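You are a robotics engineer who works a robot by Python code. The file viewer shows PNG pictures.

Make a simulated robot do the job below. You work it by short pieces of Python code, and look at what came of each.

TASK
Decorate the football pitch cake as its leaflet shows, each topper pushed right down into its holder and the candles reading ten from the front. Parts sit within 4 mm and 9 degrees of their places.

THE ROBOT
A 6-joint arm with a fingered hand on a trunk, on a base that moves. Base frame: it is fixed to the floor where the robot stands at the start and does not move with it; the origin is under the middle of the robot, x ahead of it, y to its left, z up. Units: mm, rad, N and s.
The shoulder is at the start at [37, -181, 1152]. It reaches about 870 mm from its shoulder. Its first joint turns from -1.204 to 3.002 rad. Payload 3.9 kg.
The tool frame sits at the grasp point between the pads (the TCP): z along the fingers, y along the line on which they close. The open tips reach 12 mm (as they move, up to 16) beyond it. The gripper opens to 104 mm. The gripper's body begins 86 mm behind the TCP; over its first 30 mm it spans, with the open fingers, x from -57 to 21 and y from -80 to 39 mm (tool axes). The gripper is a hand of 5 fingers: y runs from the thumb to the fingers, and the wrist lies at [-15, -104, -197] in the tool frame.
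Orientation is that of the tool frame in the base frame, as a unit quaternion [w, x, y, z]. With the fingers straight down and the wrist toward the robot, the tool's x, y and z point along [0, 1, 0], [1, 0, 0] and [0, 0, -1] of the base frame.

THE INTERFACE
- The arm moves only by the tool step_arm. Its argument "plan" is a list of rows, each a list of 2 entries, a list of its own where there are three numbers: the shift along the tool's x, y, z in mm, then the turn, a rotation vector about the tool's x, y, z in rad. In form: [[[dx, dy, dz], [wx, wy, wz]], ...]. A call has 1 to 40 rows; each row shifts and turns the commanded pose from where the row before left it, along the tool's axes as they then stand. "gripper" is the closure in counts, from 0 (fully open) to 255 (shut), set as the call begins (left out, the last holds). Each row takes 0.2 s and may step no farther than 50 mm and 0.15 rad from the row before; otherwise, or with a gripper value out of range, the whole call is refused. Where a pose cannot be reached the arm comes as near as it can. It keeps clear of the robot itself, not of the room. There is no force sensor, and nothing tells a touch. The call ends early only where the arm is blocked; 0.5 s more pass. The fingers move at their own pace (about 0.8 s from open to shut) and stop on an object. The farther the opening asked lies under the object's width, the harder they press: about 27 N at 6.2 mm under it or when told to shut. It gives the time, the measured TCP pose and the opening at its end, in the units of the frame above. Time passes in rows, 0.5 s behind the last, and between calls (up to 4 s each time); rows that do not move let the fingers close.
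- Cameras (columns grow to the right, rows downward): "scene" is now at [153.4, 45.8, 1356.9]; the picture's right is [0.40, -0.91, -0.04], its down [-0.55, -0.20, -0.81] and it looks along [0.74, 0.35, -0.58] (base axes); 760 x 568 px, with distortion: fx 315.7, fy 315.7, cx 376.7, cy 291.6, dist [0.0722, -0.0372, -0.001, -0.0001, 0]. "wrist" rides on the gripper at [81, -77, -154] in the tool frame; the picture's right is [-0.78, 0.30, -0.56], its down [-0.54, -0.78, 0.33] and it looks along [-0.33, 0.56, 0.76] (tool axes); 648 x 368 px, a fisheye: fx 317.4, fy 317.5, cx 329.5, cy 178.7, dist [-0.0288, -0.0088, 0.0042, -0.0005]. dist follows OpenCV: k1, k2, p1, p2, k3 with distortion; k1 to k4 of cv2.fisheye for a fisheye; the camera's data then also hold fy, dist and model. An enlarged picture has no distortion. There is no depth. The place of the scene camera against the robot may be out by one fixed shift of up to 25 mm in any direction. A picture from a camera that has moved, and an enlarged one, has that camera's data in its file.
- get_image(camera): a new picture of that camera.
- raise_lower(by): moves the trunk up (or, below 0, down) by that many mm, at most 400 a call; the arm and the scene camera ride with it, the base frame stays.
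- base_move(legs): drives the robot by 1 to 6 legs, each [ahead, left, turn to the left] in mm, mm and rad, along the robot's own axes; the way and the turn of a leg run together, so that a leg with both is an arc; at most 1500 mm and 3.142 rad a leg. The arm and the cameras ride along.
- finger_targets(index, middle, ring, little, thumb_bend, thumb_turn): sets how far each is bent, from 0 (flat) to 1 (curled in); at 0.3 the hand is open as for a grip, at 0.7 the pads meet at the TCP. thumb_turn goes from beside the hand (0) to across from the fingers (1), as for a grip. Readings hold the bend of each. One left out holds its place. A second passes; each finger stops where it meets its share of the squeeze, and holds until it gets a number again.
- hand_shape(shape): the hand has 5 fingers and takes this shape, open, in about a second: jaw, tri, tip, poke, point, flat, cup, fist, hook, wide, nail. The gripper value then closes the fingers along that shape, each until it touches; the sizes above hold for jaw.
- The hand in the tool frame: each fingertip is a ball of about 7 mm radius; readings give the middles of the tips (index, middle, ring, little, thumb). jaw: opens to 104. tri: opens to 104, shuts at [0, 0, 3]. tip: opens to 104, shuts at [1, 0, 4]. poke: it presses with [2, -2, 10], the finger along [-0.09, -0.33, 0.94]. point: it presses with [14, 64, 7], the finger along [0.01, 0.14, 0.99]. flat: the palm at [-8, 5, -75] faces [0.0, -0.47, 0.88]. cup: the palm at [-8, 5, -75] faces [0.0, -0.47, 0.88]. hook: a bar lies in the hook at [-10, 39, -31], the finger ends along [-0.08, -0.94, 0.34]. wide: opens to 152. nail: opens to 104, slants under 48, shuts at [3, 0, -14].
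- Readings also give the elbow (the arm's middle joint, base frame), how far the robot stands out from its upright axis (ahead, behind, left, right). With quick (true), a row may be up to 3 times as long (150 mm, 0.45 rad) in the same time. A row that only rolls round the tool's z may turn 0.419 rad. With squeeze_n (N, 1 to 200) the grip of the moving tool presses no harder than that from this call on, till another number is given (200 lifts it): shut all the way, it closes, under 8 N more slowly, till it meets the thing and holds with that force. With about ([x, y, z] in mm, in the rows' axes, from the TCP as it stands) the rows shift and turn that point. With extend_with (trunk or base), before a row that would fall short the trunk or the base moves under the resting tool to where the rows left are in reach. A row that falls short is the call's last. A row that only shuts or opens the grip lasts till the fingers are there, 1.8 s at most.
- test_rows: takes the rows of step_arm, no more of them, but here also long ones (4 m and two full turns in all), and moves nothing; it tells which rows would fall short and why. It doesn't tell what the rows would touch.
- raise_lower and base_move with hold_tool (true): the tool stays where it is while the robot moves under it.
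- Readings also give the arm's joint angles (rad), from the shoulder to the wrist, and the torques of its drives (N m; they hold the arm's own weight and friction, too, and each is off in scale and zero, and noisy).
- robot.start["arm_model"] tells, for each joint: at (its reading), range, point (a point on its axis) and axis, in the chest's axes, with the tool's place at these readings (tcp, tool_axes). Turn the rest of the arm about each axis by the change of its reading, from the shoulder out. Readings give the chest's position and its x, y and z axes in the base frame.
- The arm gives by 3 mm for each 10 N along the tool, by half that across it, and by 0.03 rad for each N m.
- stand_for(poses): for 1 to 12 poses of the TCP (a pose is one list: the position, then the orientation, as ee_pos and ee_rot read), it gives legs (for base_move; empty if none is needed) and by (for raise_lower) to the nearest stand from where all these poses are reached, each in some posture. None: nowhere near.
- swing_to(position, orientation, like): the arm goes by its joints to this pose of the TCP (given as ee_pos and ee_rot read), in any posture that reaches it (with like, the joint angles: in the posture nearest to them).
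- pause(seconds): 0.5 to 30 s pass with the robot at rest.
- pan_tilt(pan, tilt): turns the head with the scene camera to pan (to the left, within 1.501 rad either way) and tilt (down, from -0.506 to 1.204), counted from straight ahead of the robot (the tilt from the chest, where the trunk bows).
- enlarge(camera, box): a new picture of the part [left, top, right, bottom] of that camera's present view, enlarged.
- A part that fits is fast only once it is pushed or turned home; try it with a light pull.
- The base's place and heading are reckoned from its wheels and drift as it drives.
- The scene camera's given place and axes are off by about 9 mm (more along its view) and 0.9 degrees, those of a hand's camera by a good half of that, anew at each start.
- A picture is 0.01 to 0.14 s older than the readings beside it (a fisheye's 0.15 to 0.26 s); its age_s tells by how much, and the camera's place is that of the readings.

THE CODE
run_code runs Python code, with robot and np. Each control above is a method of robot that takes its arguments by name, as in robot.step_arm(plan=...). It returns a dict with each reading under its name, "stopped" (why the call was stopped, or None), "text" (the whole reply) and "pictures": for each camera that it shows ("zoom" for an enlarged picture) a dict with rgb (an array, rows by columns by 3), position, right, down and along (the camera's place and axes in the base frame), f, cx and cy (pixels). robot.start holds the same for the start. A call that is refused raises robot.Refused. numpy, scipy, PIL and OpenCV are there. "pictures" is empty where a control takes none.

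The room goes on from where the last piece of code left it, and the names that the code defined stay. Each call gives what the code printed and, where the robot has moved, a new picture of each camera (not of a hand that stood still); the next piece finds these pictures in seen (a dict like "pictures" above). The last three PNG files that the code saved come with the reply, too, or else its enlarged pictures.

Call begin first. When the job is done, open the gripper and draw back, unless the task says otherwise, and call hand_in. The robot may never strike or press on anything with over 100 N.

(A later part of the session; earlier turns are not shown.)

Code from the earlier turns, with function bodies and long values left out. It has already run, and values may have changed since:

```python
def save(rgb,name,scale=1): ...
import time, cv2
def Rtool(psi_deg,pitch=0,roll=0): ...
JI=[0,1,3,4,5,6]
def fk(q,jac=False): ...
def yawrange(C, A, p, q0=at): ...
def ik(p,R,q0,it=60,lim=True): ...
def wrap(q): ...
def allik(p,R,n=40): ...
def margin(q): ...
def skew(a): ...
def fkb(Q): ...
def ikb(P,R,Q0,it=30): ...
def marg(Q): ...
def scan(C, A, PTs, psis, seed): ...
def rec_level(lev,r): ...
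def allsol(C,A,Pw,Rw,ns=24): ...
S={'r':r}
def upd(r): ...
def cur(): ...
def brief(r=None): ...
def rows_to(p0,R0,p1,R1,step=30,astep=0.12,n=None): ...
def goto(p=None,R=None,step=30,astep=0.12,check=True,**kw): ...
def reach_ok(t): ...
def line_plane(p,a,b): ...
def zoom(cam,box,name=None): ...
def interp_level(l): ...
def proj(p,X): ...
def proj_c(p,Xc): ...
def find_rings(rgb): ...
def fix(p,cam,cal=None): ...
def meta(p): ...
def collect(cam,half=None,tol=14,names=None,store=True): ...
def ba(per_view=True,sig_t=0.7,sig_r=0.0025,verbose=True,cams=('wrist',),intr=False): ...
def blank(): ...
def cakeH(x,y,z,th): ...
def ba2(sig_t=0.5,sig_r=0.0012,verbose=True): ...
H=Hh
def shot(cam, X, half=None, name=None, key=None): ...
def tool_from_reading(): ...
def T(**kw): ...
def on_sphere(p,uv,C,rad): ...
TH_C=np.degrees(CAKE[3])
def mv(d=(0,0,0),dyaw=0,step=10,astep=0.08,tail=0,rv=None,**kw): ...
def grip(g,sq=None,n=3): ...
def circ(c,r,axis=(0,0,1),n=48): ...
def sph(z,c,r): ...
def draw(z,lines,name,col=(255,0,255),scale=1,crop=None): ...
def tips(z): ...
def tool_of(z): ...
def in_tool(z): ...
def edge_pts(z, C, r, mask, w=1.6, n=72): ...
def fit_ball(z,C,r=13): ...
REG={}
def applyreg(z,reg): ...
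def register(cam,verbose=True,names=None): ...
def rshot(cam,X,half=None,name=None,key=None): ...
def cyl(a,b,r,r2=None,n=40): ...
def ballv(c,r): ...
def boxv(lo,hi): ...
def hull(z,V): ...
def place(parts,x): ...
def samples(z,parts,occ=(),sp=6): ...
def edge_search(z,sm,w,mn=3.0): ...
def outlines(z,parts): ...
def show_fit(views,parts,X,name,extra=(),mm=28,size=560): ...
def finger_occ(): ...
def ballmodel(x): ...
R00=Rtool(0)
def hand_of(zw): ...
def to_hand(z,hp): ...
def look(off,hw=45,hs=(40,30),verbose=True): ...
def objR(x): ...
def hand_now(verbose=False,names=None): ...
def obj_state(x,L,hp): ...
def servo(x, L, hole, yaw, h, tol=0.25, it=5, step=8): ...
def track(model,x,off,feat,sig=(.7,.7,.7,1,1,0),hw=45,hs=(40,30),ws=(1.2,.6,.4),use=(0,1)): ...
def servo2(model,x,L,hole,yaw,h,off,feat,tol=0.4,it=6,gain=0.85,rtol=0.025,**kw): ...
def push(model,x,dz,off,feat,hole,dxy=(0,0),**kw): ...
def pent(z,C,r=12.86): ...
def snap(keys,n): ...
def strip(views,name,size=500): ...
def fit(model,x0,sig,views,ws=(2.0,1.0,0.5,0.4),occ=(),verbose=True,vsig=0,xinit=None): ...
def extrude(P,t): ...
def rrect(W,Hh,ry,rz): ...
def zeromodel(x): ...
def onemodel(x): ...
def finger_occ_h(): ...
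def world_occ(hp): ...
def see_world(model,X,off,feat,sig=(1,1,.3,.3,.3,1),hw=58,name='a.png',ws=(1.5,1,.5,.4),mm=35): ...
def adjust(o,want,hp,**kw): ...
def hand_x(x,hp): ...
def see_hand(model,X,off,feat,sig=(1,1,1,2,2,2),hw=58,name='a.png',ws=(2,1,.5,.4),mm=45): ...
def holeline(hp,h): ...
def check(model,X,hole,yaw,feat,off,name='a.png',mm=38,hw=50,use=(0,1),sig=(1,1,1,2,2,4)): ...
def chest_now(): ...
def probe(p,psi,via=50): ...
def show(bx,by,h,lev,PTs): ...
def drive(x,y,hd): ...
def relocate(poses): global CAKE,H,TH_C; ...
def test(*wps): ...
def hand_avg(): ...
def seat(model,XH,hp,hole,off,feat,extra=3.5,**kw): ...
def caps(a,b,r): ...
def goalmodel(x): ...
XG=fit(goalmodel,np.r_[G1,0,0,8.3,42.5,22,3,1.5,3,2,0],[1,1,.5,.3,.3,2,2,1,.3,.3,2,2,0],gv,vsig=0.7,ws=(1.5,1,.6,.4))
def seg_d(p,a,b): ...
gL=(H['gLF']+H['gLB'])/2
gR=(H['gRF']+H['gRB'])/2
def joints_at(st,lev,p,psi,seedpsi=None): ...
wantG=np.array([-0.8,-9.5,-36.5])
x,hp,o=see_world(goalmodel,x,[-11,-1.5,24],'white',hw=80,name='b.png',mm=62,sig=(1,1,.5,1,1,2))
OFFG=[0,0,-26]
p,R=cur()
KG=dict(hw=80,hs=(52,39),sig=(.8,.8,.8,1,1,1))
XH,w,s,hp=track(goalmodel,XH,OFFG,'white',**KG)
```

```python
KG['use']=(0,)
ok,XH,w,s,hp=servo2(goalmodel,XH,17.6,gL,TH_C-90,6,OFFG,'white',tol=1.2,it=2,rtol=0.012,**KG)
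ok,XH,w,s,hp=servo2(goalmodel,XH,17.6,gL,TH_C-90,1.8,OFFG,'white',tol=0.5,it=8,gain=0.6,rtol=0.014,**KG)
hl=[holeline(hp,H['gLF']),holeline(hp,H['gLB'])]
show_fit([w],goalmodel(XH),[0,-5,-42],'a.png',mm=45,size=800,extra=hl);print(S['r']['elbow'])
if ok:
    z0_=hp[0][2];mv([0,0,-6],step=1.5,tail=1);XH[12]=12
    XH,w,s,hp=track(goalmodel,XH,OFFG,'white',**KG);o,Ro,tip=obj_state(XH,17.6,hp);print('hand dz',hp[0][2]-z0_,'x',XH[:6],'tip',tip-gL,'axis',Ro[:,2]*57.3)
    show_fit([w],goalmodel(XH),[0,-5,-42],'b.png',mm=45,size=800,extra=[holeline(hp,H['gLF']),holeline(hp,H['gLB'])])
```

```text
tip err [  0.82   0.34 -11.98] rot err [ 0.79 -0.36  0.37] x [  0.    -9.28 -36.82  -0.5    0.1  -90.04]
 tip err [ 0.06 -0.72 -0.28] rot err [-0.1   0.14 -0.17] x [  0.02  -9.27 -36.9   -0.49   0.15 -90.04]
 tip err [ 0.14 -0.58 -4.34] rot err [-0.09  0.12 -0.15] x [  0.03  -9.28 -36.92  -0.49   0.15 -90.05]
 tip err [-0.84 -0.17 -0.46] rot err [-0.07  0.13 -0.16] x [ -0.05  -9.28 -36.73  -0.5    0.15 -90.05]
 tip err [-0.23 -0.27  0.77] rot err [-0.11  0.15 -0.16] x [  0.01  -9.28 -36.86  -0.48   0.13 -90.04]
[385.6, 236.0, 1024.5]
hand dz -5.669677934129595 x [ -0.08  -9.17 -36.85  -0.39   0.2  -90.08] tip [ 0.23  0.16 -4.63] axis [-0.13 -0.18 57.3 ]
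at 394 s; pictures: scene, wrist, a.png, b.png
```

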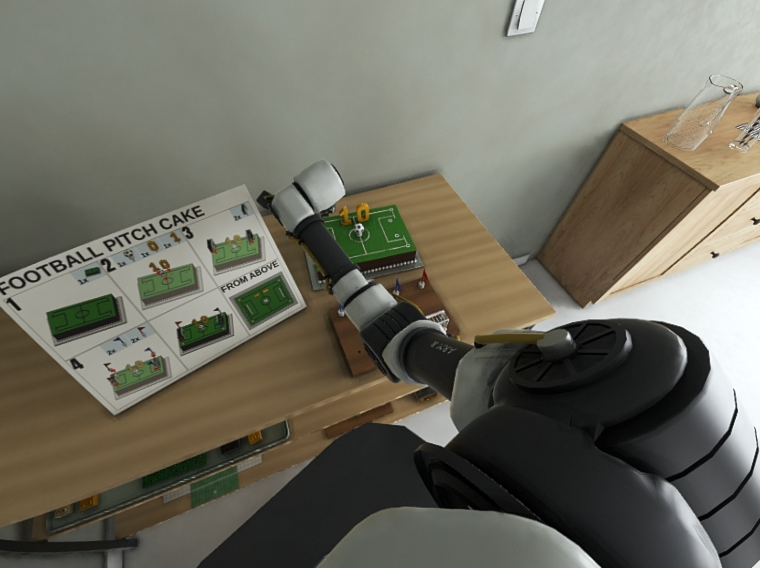

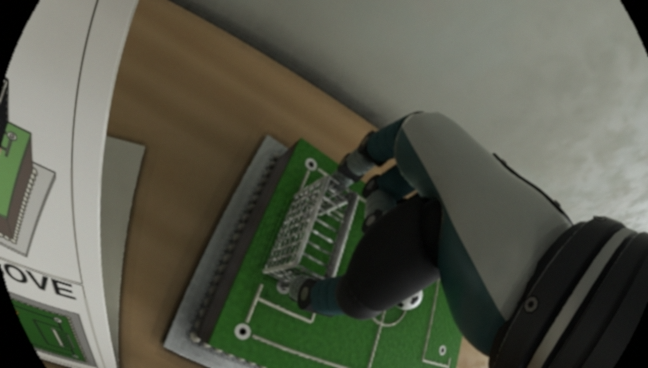

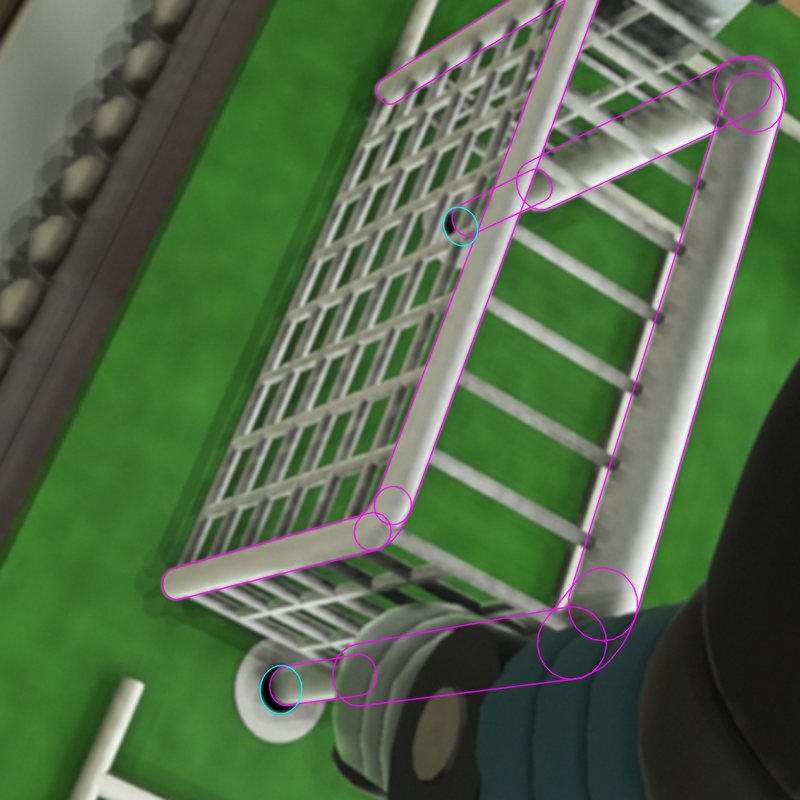

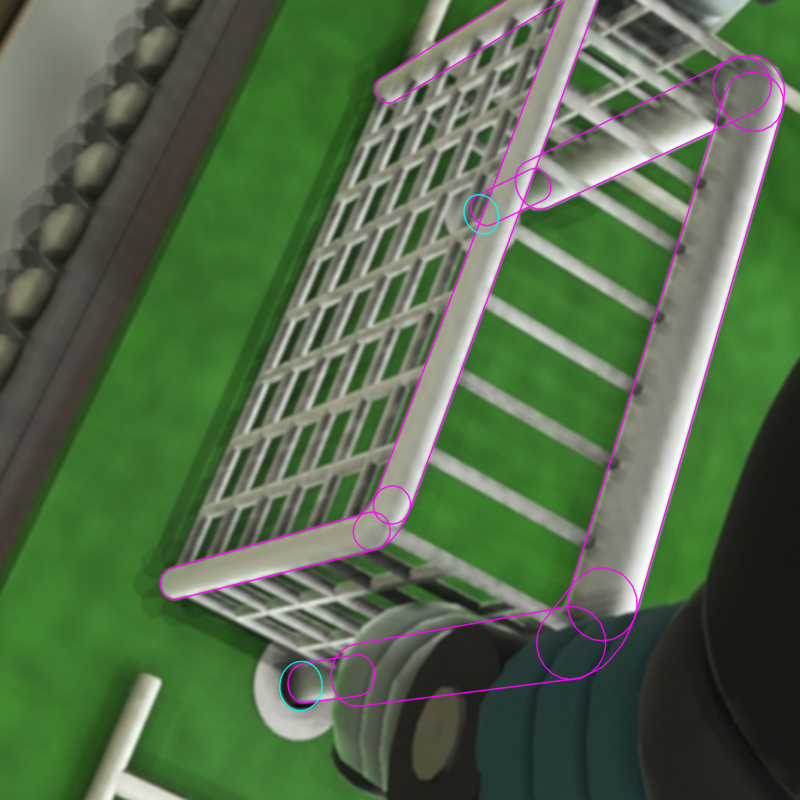

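```python
XH[12]=0
XH,w,s,hp=seat(goalmodel,XH,hp,gL,OFFG,'white',**KG)
show_fit([w],goalmodel(XH),[0,-5,-30],'b.png',mm=55,size=700,extra=[holeline(hp,H['gLF']),holeline(hp,H['gLB'])])
```

```text
cmd -5 hand z 901.25 x [ -0.22  -9.12 -36.72  -0.36   0.28 -90.12] base [ 0.1  -0.16  8.19] axis [-0.02 -0.18] yaw -88.3 tq [15.71, 2.47, -1.31, 7.92]
cmd -5 hand z 896.42 x [ -0.14  -9.01 -36.82  -0.19   0.27 -90.11] base [ 0.23 -0.51  3.25] axis [-0.06 -0.37] yaw -88.3 tq [15.99, 2.65, -1.25, 7.85]
cmd -3.554555359756523 hand z 893.76 x [ -0.07  -9.31 -36.57  -0.49   0.46 -90.08] base [-0.14  0.14  0.84] axis [ 0.17 -0.1 ] yaw -88.3 tq [13.91, 1.94, -1.3, 6.81]
cmd -1.135302804473372 hand z 893.76 x [ -0.1   -9.31 -36.57  -0.48   0.47 -90.09] base [-0.16  0.15  0.84] axis [ 0.18 -0.11] yaw -88.3 tq [13.74, 2.0, -1.58, 6.49]
cmd -1.140650572452887 hand z 893.52 x [ -0.28  -9.36 -36.32  -0.51   0.53 -90.07] base [-0.12  0.14  0.84] axis [ 0.17 -0.09] yaw -88.3 tq [12.89, 1.55, -0.94, 6.36]
cmd -1.144507123717449 hand z 893.37 x [ -0.27  -9.4  -36.18  -0.54   0.58 -90.06] base [-0.1   0.11  0.83] axis [ 0.17 -0.09] yaw -88.3 tq [12.31, 1.73, -1.45, 5.6]
cmd -1.130907062138067 hand z 893.03 x [ -0.33  -9.39 -35.95  -0.54   0.62 -90.05] base [-0.08  0.13  0.72] axis [ 0.08 -0.05] yaw -88.3 tq [11.74, 1.81, -1.35, 4.91]
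cmd -1.8 hand z 892.60 x [ -0.62  -9.43 -35.54  -0.58   0.7  -90.03] base [-0.02  0.11  0.7 ] axis [ 0.07 -0.04] yaw -88.2 tq [10.65, 1.14, -0.97, 4.07]
cmd -1.8 hand z 892.02 x [ -0.91  -8.06 -35.01   2.27   0.95 -90.24] base [-0.21  0.25  0.65] axis [ 0.27 -2.9 ] yaw -88.4 tq [8.93, 0.05, -0.88, 3.41]
at 406 s; pictures: scene, wrist, b.png
```

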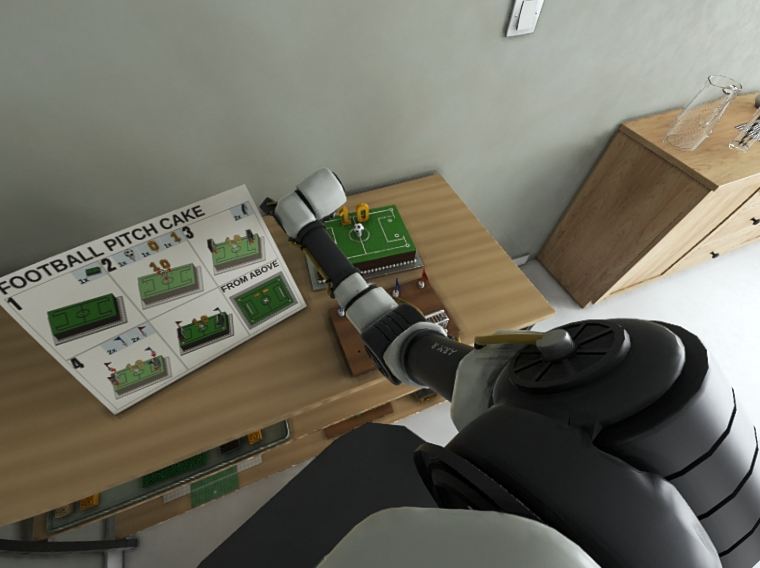

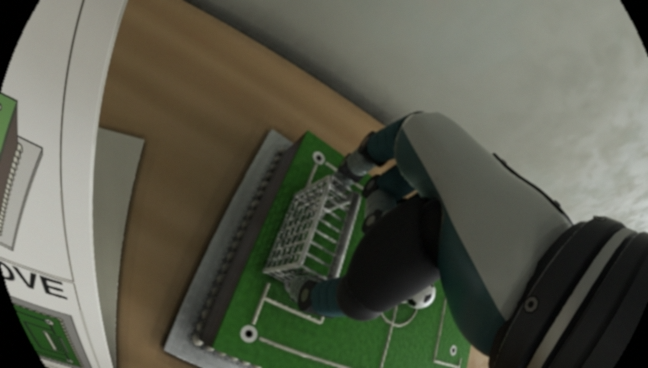

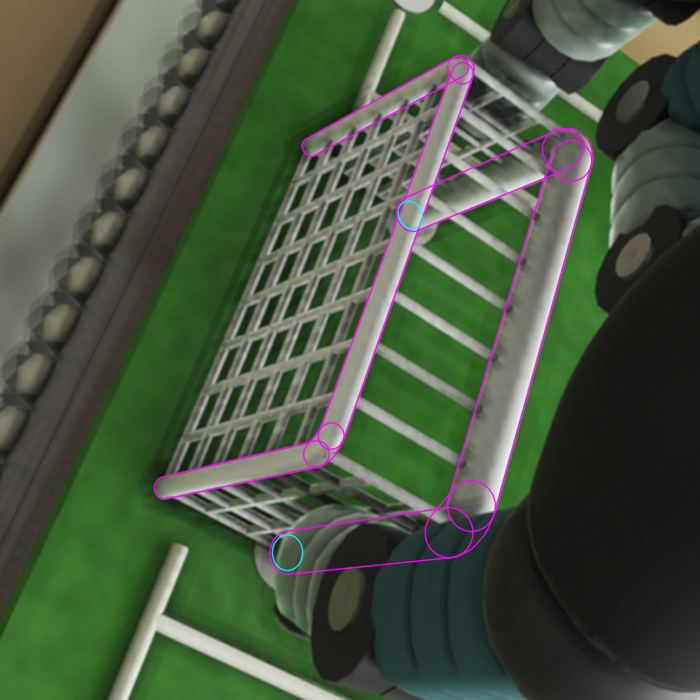

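```python
mv([0,0,6],step=1.5,tail=1)
XH,w,s,hp=track(goalmodel,XH,OFFG,'white',**KG);o,Ro,_=obj_state(XH,0,hp);print(hp[0],XH[:6],o-gL,Ro[:2,2]*57.3,S['r']['joint torques'])
if abs(Ro[1,2])*57.3>1:
    mv([0,-Ro[1,2]*33,0],tail=1);XH,w,s,hp=track(goalmodel,XH,OFFG,'white',**KG);o,Ro,_=obj_state(XH,0,hp);print(hp[0],XH[:6],o-gL,Ro[:2,2]*57.3)
grip(55,n=4)
mv([0,0,30],step=5,tail=1)
xgL=check(goalmodel,XH,gL,TH_C-90,'white',[0,10,22],mm=58,hw=72,use=(0,))
```

```text
[783.58 316.8  892.88] [ -0.77  -7.92 -35.71   2.39   0.74 -90.26] [-0.25  0.35  0.83] [ 0.33 -2.99] [13.25, 1.74, -1.34, 6.26, -0.45, 0.2, -0.19]
[783.4  317.36 892.7 ] [ -0.65  -8.5  -35.64   2.47   0.75 -90.19] [-0.25  0.26  0.73] [ 0.26 -2.96]
grip 80.8 [[-0.1, 48.4, 4.5], [-9.1, -3.8, -46.4], [-24.9, -7.8, -55.9], [-36.2, -7.9, -62.6], [0.0, -47.7, 3.6]] None
reg wrist ['FL', 'BL', 'gRB', 'gRF'] [-1.09 -0.69 -0.21] [-0.07  0.03  0.07] res 0.56
reg scene ['gRB', 'gRF', 'FR'] [-0.1  -0.11  0.09] [-0.02  0.    0.01] res 0.40
offset [-0.02  0.24  0.57] tilt [2.77 0.12] yaw err -0.0 inl 0.96
at 412 s; pictures: scene, wrist, a.png
```

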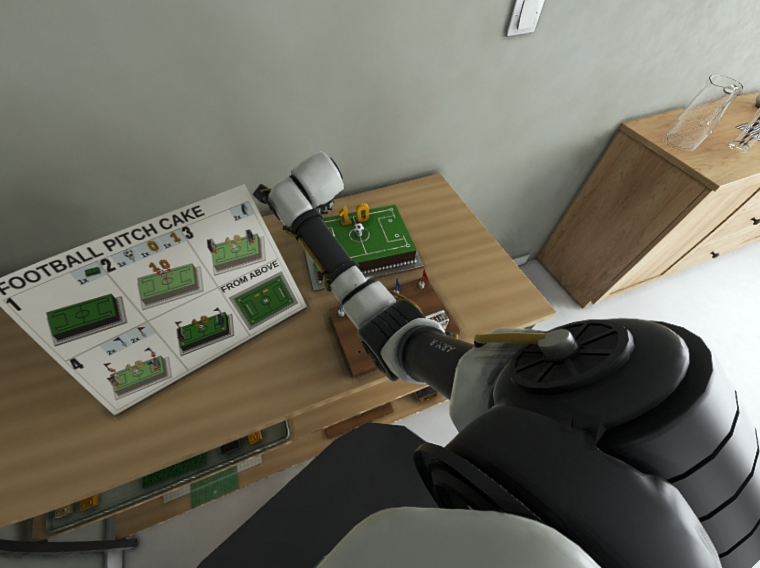

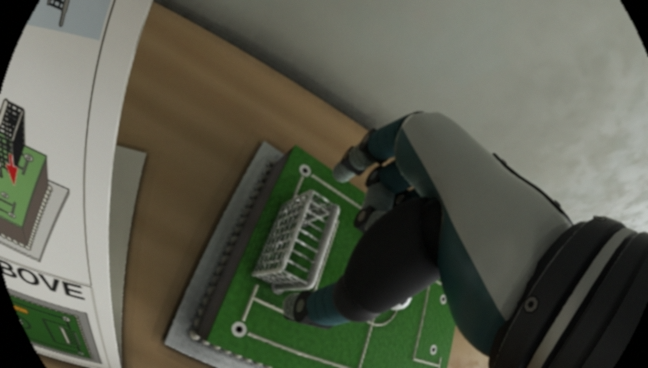

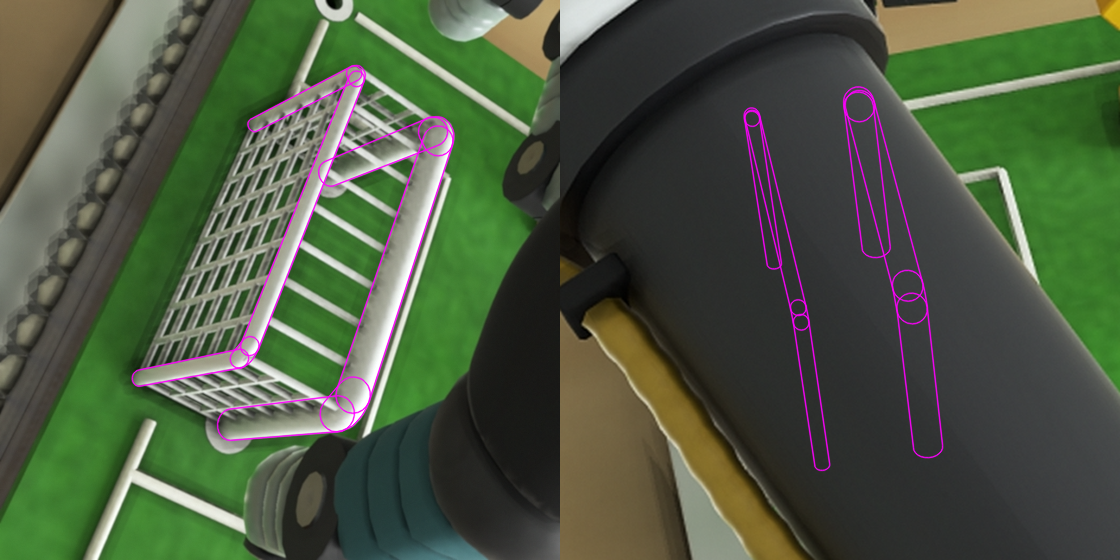

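```python
mv([0,-20,35],step=10)
goto((770,290,950),Rtool(62),step=15)
xgL=check(goalmodel,xgL,gL,TH_C-90,'white',[0,10,22],mm=55,hw=64)
z1=rshot('wrist',H['gLF']+[0,10,5],30);z2=rshot('scene',H['gLF']+[0,10,5],(22,17))
save(np.hstack([cv2.resize(z1['rgb'],(568,568)),z2['rgb']]),'b.png')
```

```text
reg wrist ['FL'] [-0.47 -0.34 -0.18] [-0.02  0.02  0.  ] res 0.04
reg scene ['FL'] [-0.08 -0.04 -0.07] [-0.    0.01 -0.  ] res 0.02
offset [-0.18  0.01  0.26] tilt [2.82 0.24] yaw err -0.0 inl 0.99
at 416 s; pictures: scene, wrist, a.png, b.png
```

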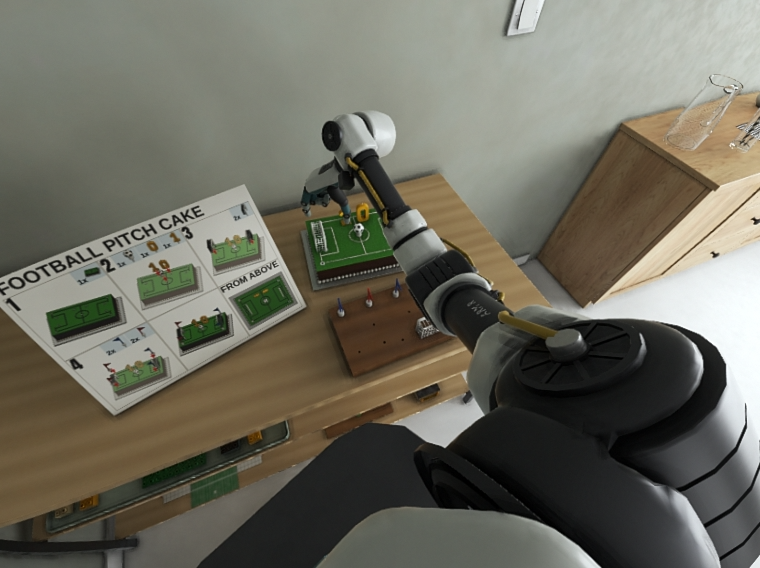

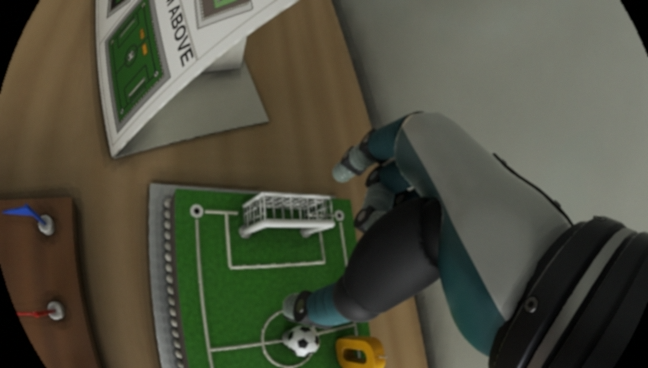

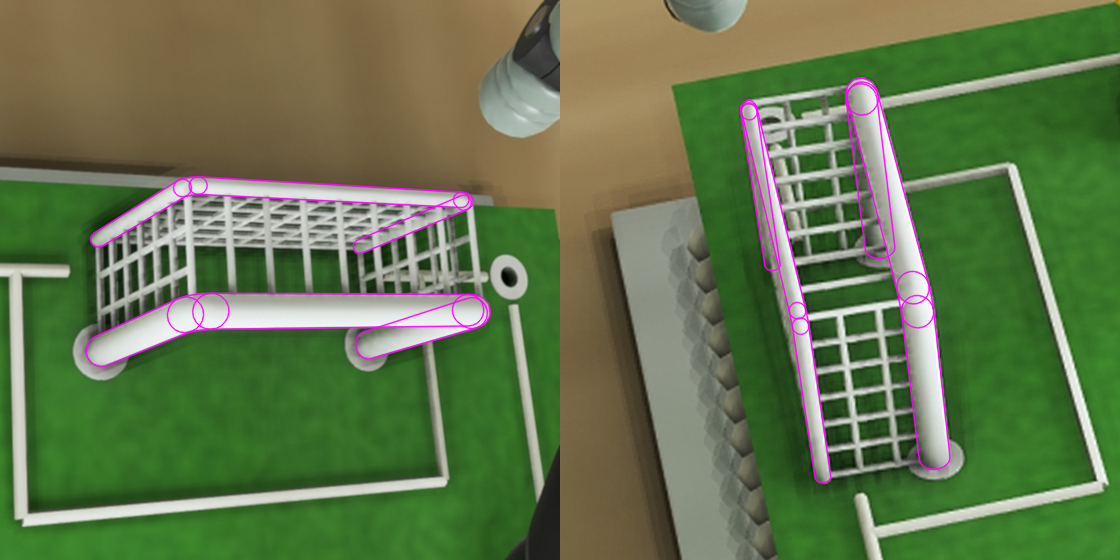

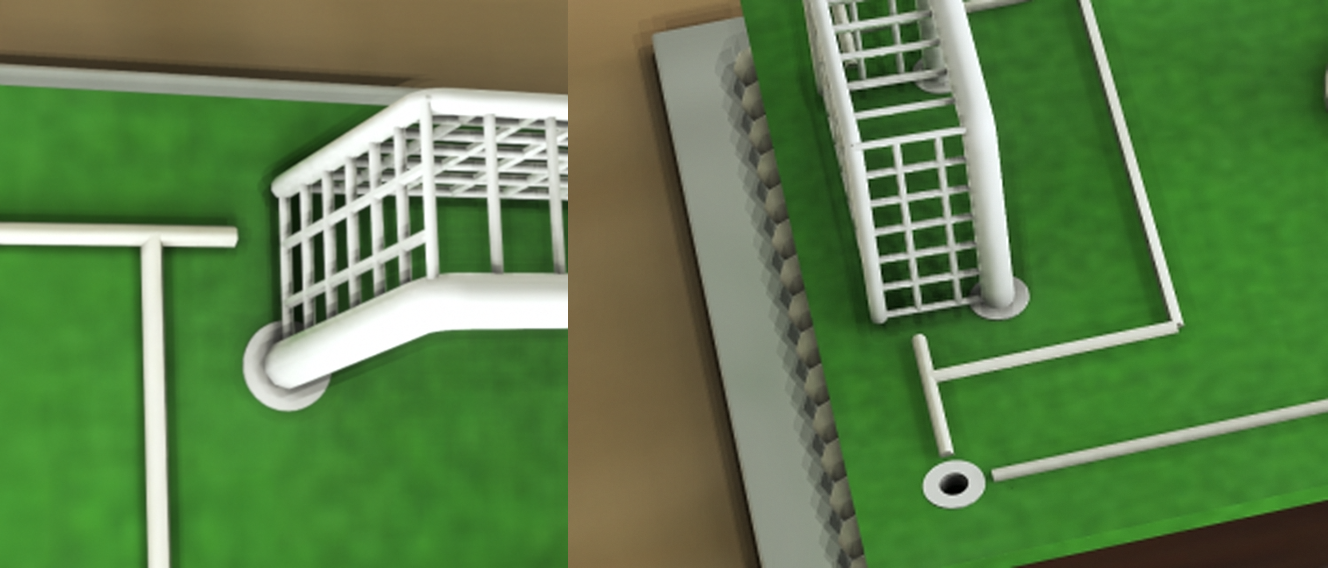

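```python
goto((775,300,955),Rtool(45),step=15)
r=upd(robot.hand_shape(shape='poke'));upd(robot.pause(seconds=0.5));print(S['r']['fingertips'],S['r']['bend'])
ft=np.array(S['r']['fingertips'][0])
bar=xgL[:3]+objR(xgL)@[-21.3,0,43.1];Rp=Rtool(45)
goto(bar+[0,0,1.5+7+8]-Rp@ft,Rp,step=10);upd(robot.pause(seconds=0.5))
register('wrist');register('scene')
zw=rshot('wrist',bar,54);zs=rshot('scene',bar,(40,30));p,R=tool_of(zw);tipc=p+R@ft;print(tipc-bar)
show_fit([zw,zs],goalmodel(xgL),bar,'a.png',mm=40,extra=[(sph(zw,tipc,7),(0,255,255))])
```

```text
[[3.2, 1.6, 2.9], [-9.2, -2.6, -47.1], [-24.8, -7.4, -54.2], [-37.1, -9.1, -61.8], [8.0, -2.7, -39.3]] [0.71, 0.93, 0.95, 0.96, 1.0, 1.0]
reg wrist ['FL'] [-0.39  0.13 -0.07] [0.   0.01 0.  ] res 0.03
reg scene ['FL', 'gRB', 'gRF', 'FR'] [-0.17 -0.14 -0.07] [-0.05  0.01  0.05] res 0.25
[-2.08  0.91 16.25]
at 421 s; pictures: scene, wrist, a.png
```

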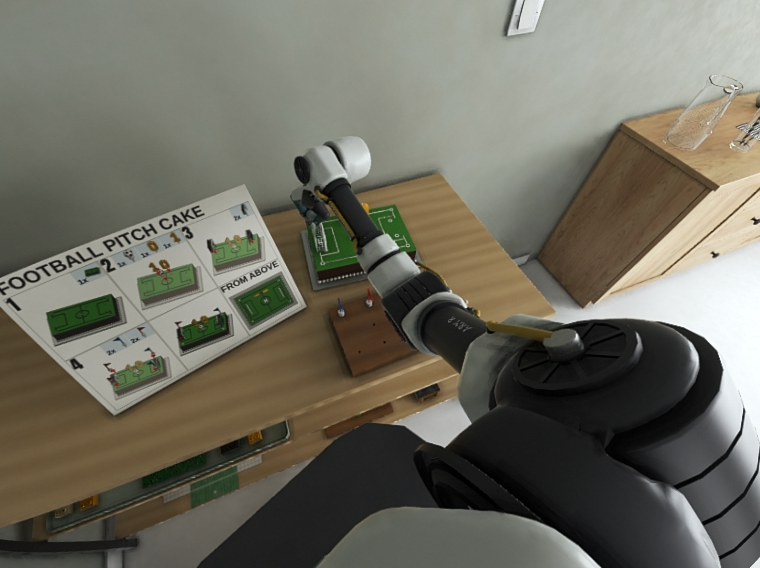

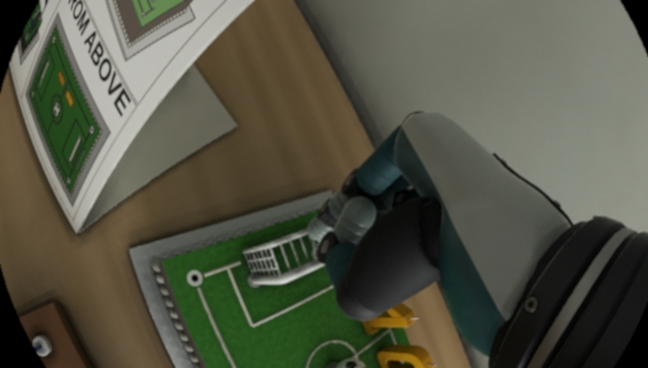

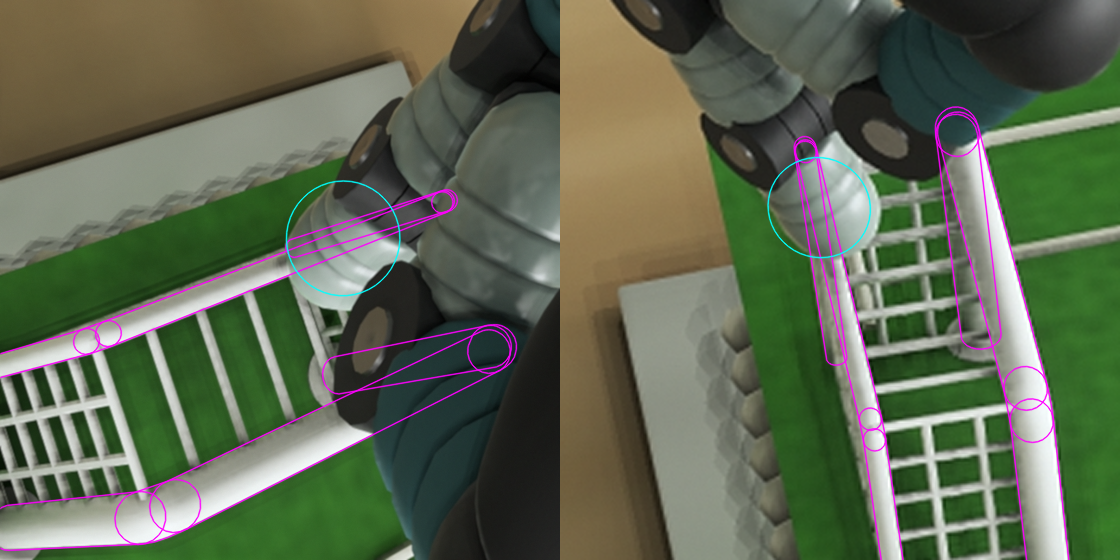

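```python
mv([1,0,-7],step=2,tail=1);print(S['r']['joint torques'])
mv([0,1.2,-4.2],step=1,tail=2);print(S['r']['joint torques']);brief()
mv([0,0,25],step=5,tail=1)
goto((770,290,955),Rtool(62),step=15)
r=upd(robot.hand_shape(shape='tip'))
xgL=check(goalmodel,xgL,gL,TH_C-90,'white',[0,10,22],mm=55,hw=64)
```

```text
[16.05, 4.61, -1.34, 8.16, -0.46, 0.61, -0.11]
[13.05, 3.42, -0.96, 5.3, -0.48, 0.0, -0.12]
t 424.3 pos [784.2, 327.8, 913.3] psi 45.0 z [   0.4    0.5 -100. ] open 0.1 q [0.628, 0.321, 0.0, 1.3, 0.524, -1.323, -0.391] stop None
reg wrist ['FL'] [ 0.09 -0.49 -0.1 ] [-0.02 -0.   -0.  ] res 0.03
reg scene ['FL'] [-0.09 -0.06 -0.08] [-0.01  0.02 -0.01] res 0.02
offset [-0.23  0.06  0.32] tilt [2.49 0.17] yaw err 0.0 inl 0.98
at 429 s; pictures: scene, wrist, a.png
```

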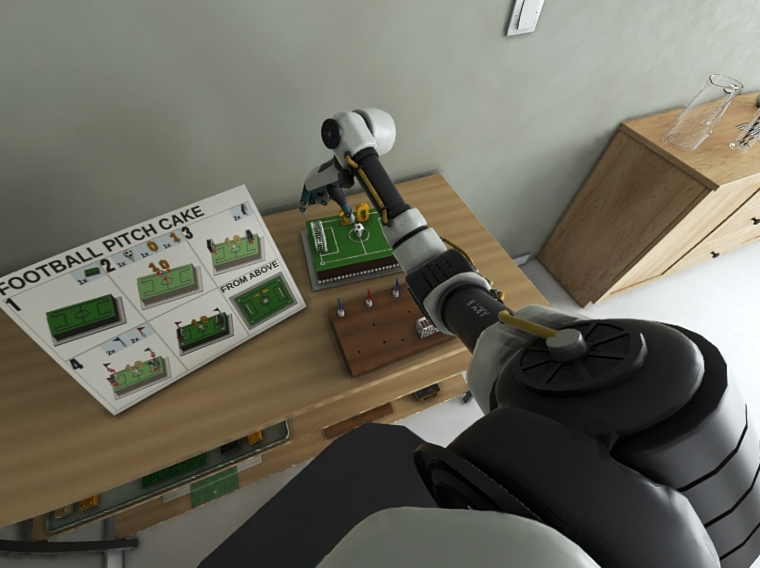

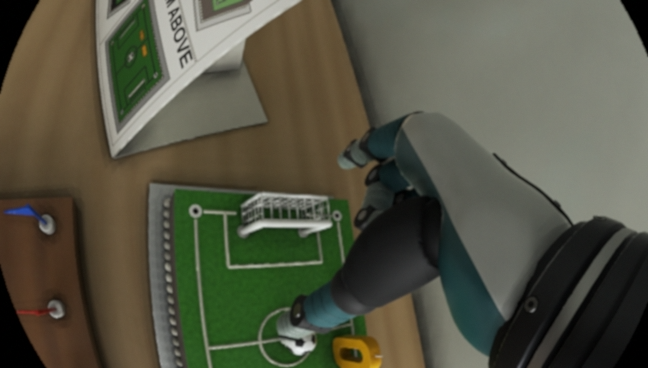

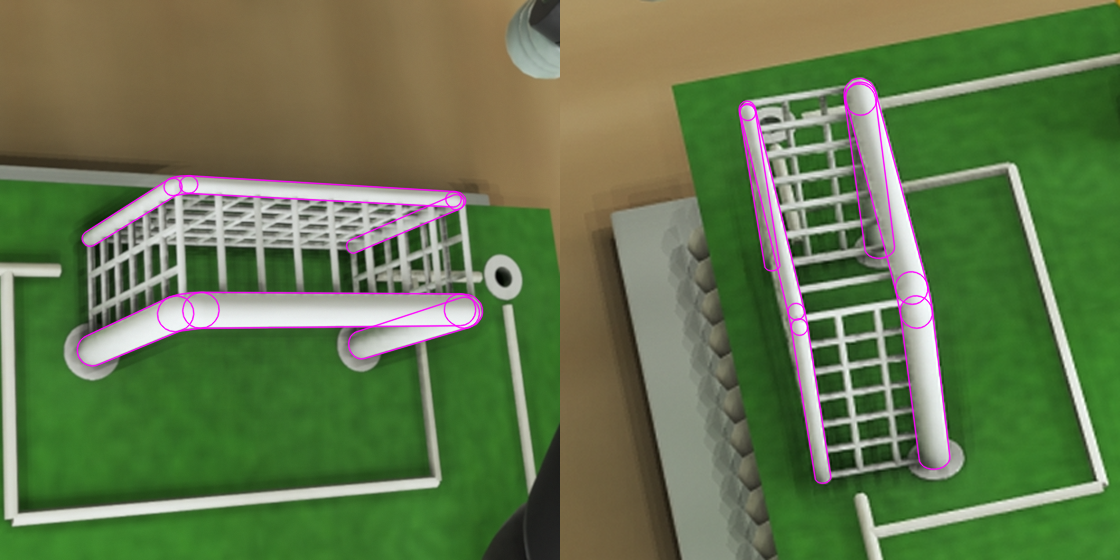

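```python
r=upd(robot.raise_lower(by=60,hold_tool=True));grip(55,n=2)
XG2=XG.copy();XG2[:3]=[496.2,116.3,825.3];XG2[12]=0
Rg=Rtool(-81.6);Gg=Rg@R00.T;wantG=np.array([-0.3,9.5,-36.5]);pg=XG2[:3]-Gg@wantG;print(pg)
test(((640,200,950),15,6),((580,150,930),-45,8),((520,120,910),-72,5),(pg+[0,0,35],Rg,3),(pg,Rg,3),(pg+[0,0,30],Rg,3),((520,90,920),-60,4),((560,100,960),-35,4))
for p,psi in[(pg,-81.6),(pg+[0,0,30],-81.6),(pg+[0,0,50],-81.6),((520,90,920),-60),((560,100,960),-35),((540,150,960),-35),((540,170,960),-30),((640,150,960),-10),((700,130,960),0)]:
    C,A=chest_now();q,e=ik(A.T@(np.array(p,float)-C),A.T@Rtool(psi),[-0.25,0.21,0,1.91,-0.42,-1.7,1.5]);print(p,psi,q[JI],round(e,1),round(np.linalg.svd(fk(q,True)[2],compute_uv=False)[-1]))
```

```text
grip 81.4 [[0.0, 46.8, 4.0], [-7.8, -3.0, -46.2], [-24.8, -7.4, -54.2], [-37.4, -8.1, -62.0], [0.3, -48.2, 2.9]] None
[486.85 114.62 861.8 ]
every row is in reach
[486.85 114.62 861.8 ] -81.6 [-0.24  0.21  1.92 -0.42 -1.89  1.83] 0.1 82
[486.85 114.62 891.8 ] -81.6 [-0.23  0.24  2.01 -0.4  -1.98  1.8 ] 0.1 73
[486.85 114.62 911.8 ] -81.6 [-0.22  0.26  2.06 -0.4  -2.01  1.78] 11.1 68
(520, 90, 920) -60 [-0.34  0.5   2.13 -0.18 -1.82  1.64] 0.0 53
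(560, 100, 960) -35 [-0.45  0.85  2.24  0.1  -1.59  1.55] 0.0 27
(540, 150, 960) -35 [-0.26  0.4   2.25 -0.22 -1.73  1.17] 0.0 51
(540, 170, 960) -30 [-0.23  0.31  2.25 -0.27 -1.7   1.04] 0.0 56
(640, 150, 960) -10 [-0.14  0.69  2.03  0.18 -1.39  0.93] 0.0 56
(700, 130, 960) 0 [-0.02  0.78  1.82  0.39 -1.22  0.69] 0.1 66
at 434 s; pictures: scene, wrist
```

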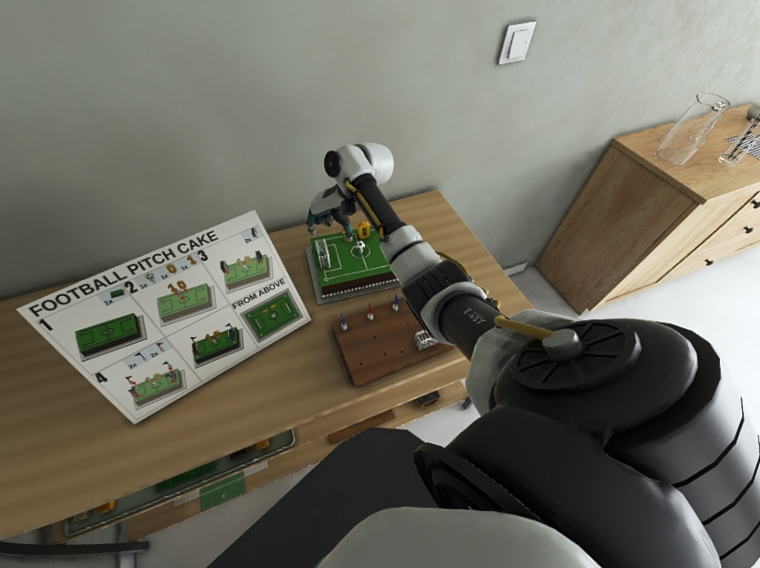

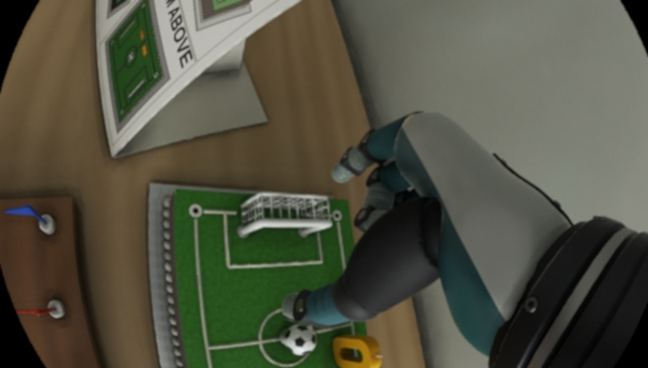

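```python
goto((640,200,950),Rtool(15),step=25,astep=0.1);goto((560,160,935),Rtool(-45),step=20,astep=0.1);goto((495,118,910),Rtool(-66),step=15,astep=0.1);upd(robot.pause(seconds=0.5))
goto(pg+[0,0,28],Rg,step=8,astep=0.06);brief()
x,hp,o=see_world(goalmodel,XG2,[-11,-1.5,24],'white',hw=76,mm=58,sig=(2,2,.5,.3,.3,1),ws=(3,2,1,.5,.4));print(S['r']['fingertips'])
```

```text
t 443.8 pos [488.3, 115.4, 889.9] psi -81.7 z [   0.    -0.2 -100. ] open 81.4 q [-0.223, 0.227, 0.0, 2.004, -0.419, -1.984, 1.794] stop None
world [495.14 116.37 824.65  -0.16  -0.03   8.4 ] inl 0.95 in hand [ -0.52   9.67 -65.09] yaw 90.2 tilt [-0.14 -0.06]
[[0.0, 46.8, 4.0], [-7.8, -3.0, -46.2], [-24.8, -7.4, -54.2], [-37.4, -8.1, -62.0], [0.3, -48.2, 2.9]]
at 444 s; pictures: scene, wrist, a.png
```

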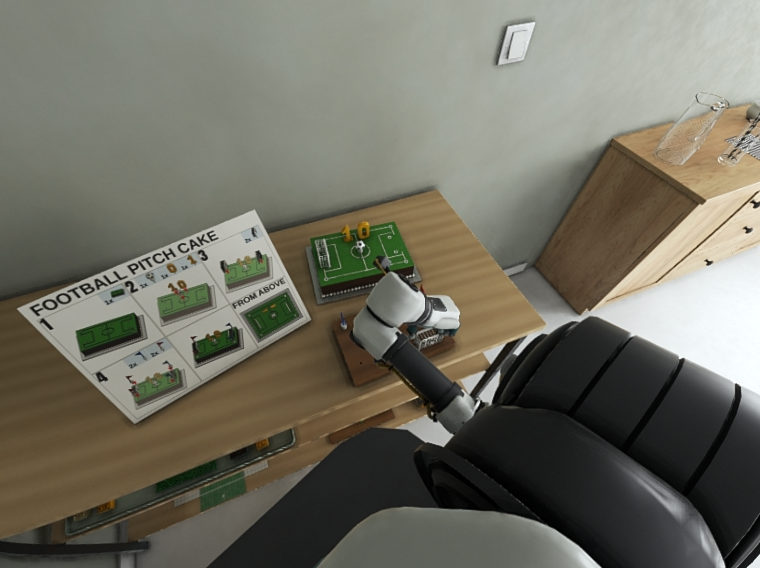

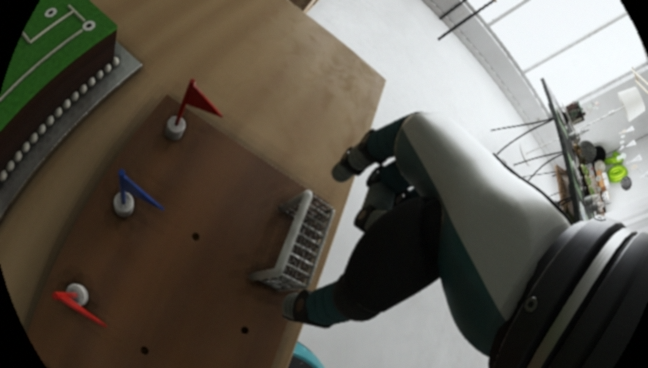

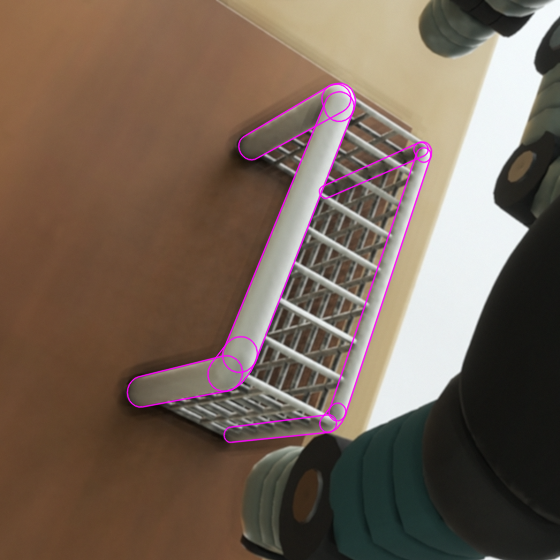

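```python
adjust(o,wantG-[0,0,10],hp,step=5,tail=1)
x,hp,o=see_world(goalmodel,x,[-11,-1.5,24],'white',hw=76,name=None)
adjust(o,wantG,hp,step=3,tail=1)
x,hp,o=see_world(goalmodel,x,[-11,-1.5,24],'white',hw=80,name=None)
grip(255,7,n=7);grip(255,11,n=2)
x,hp,o=see_world(goalmodel,x,[-11,-1.5,24],'white',hw=80,name='a.png',mm=62,sig=(1,1,.5,1,1,2));print(S['r']['fingertips'],S['r']['opening'])
XH=hand_x(x,hp);XH[12]=17
if 58<S['r']['opening']<66:
    mv([0,0,24],step=3,tail=1)
    XH=see_hand(goalmodel,XH,OFFG,'white',hw=80,mm=62,name='b.png')
```

```text
world [495.84 115.81 824.94  -0.14  -0.     8.45] inl 0.97 in hand [  0.1    8.94 -46.5 ] yaw 90.1 tilt [-0.09 -0.08]
world [496.   115.98 824.42  -0.01  -0.01   8.44] inl 0.95 in hand [  0.37   9.82 -37.1 ] yaw 90.1 tilt [-0.06 -0.12]
grip 62.6 [[1.2, 38.4, 3.8], [-7.9, -1.7, -57.4], [-25.2, -6.3, -64.3], [-37.0, -6.7, -69.6], [0.4, -37.0, 3.1]] None
grip 61.2 [[0.0, 38.1, 4.5], [-8.0, -1.9, -58.9], [-24.7, -5.3, -64.5], [-36.6, -4.8, -70.0], [0.4, -37.0, 3.1]] None
world [496.06 116.05 824.53  -0.32  -0.1    7.99] inl 0.97 in hand [  0.15   9.57 -37.04] yaw 89.6 tilt [-0.41 -0.15]
[[0.0, 38.1, 4.5], [-8.0, -1.9, -58.9], [-24.7, -5.3, -64.5], [-36.6, -4.8, -70.0], [0.4, -37.0, 3.1]] 61.2
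hand [ -0.1    9.7  -37.02   0.28  -0.22  90.98] inl 0.96
at 454 s; pictures: scene, wrist, a.png, b.png
```

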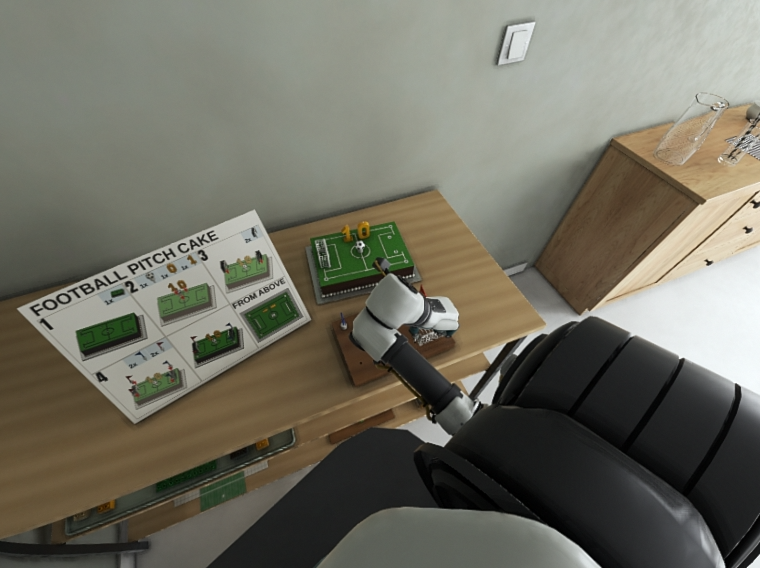

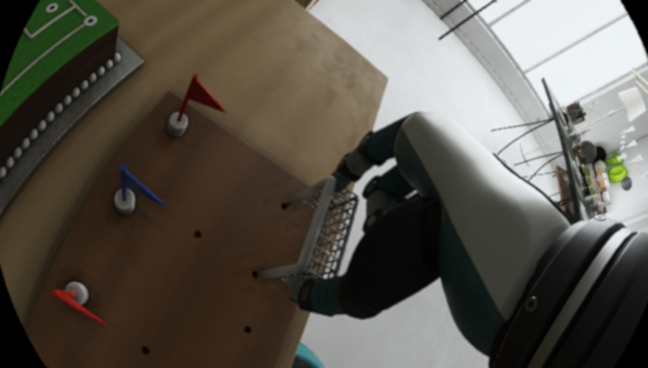

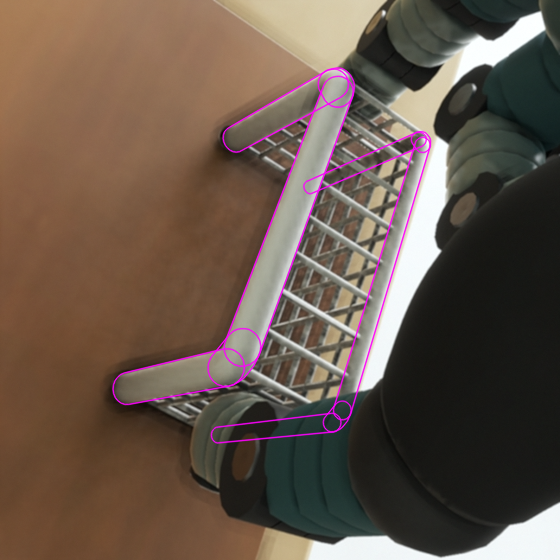

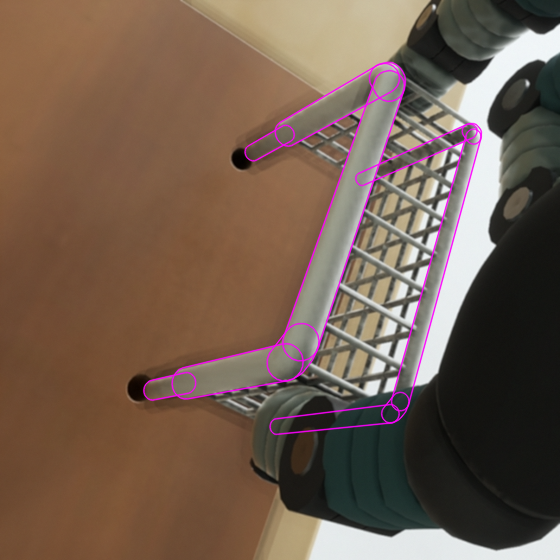

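```python
goto((490,122,912),Rtool(-64),step=8,astep=0.08);goto((515,155,960),Rtool(-40),step=15,astep=0.08);goto((640,155,962),Rtool(-10),step=20,astep=0.1);goto((770,115,955),Rtool(0.6),step=20,astep=0.1)
test((gR+[0,-9.7,36],0.6,5))
r=upd(robot.raise_lower(by=-60,hold_tool=True));brief()
goto(gR+[0,-9.7,72],Rtool(0.6),step=10);brief()
XH=see_hand(goalmodel,XH,OFFG,'white',hw=80,name=None)
ok,XH,w,s,hp=servo2(goalmodel,XH,17.6,gR,TH_C+90,6,OFFG,'white',tol=1.2,it=2,rtol=0.012,**KG)
print(REG)
show_fit([w,s],goalmodel(XH),OFFG,'a.png',mm=62,size=700,extra=[holeline(hp,H['gRF']),holeline(hp,H['gRB'])])
```

```text
every row is in reach
t 462.2 pos [771.2, 117.4, 957.6] psi 0.8 z [   0.3    0.3 -100. ] open 61.7 q [0.284, 0.785, 0.0, 1.637, 0.49, -1.311, 0.499] stop None
t 464.0 pos [787.2, 106.3, 927.4] psi 0.3 z [  -0.     0.6 -100. ] open 61.7 q [0.328, 0.733, 0.0, 1.491, 0.459, -1.227, 0.424] stop None
hand [  0.13   9.94 -36.78   0.28  -0.07  90.  ] inl 0.98
 tip err [  1.19   0.93 -11.32] rot err [-0.62  0.15  1.22] x [  0.13   9.95 -36.76   0.27  -0.06  90.01]
 tip err [-0.29  0.51  0.6 ] rot err [ 0.06 -0.13  0.12] x [  0.23   9.91 -37.02   0.28  -0.06  90.01]
{'wrist': array([-0.58, -0.41,  0.14, -0.  ,  0.  , -0.  ]), 'scene': array([-0.21, -0.01,  0.14, -0.  ,  0.  ,  0.  ])}
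at 466 s; pictures: scene, wrist, a.png
```

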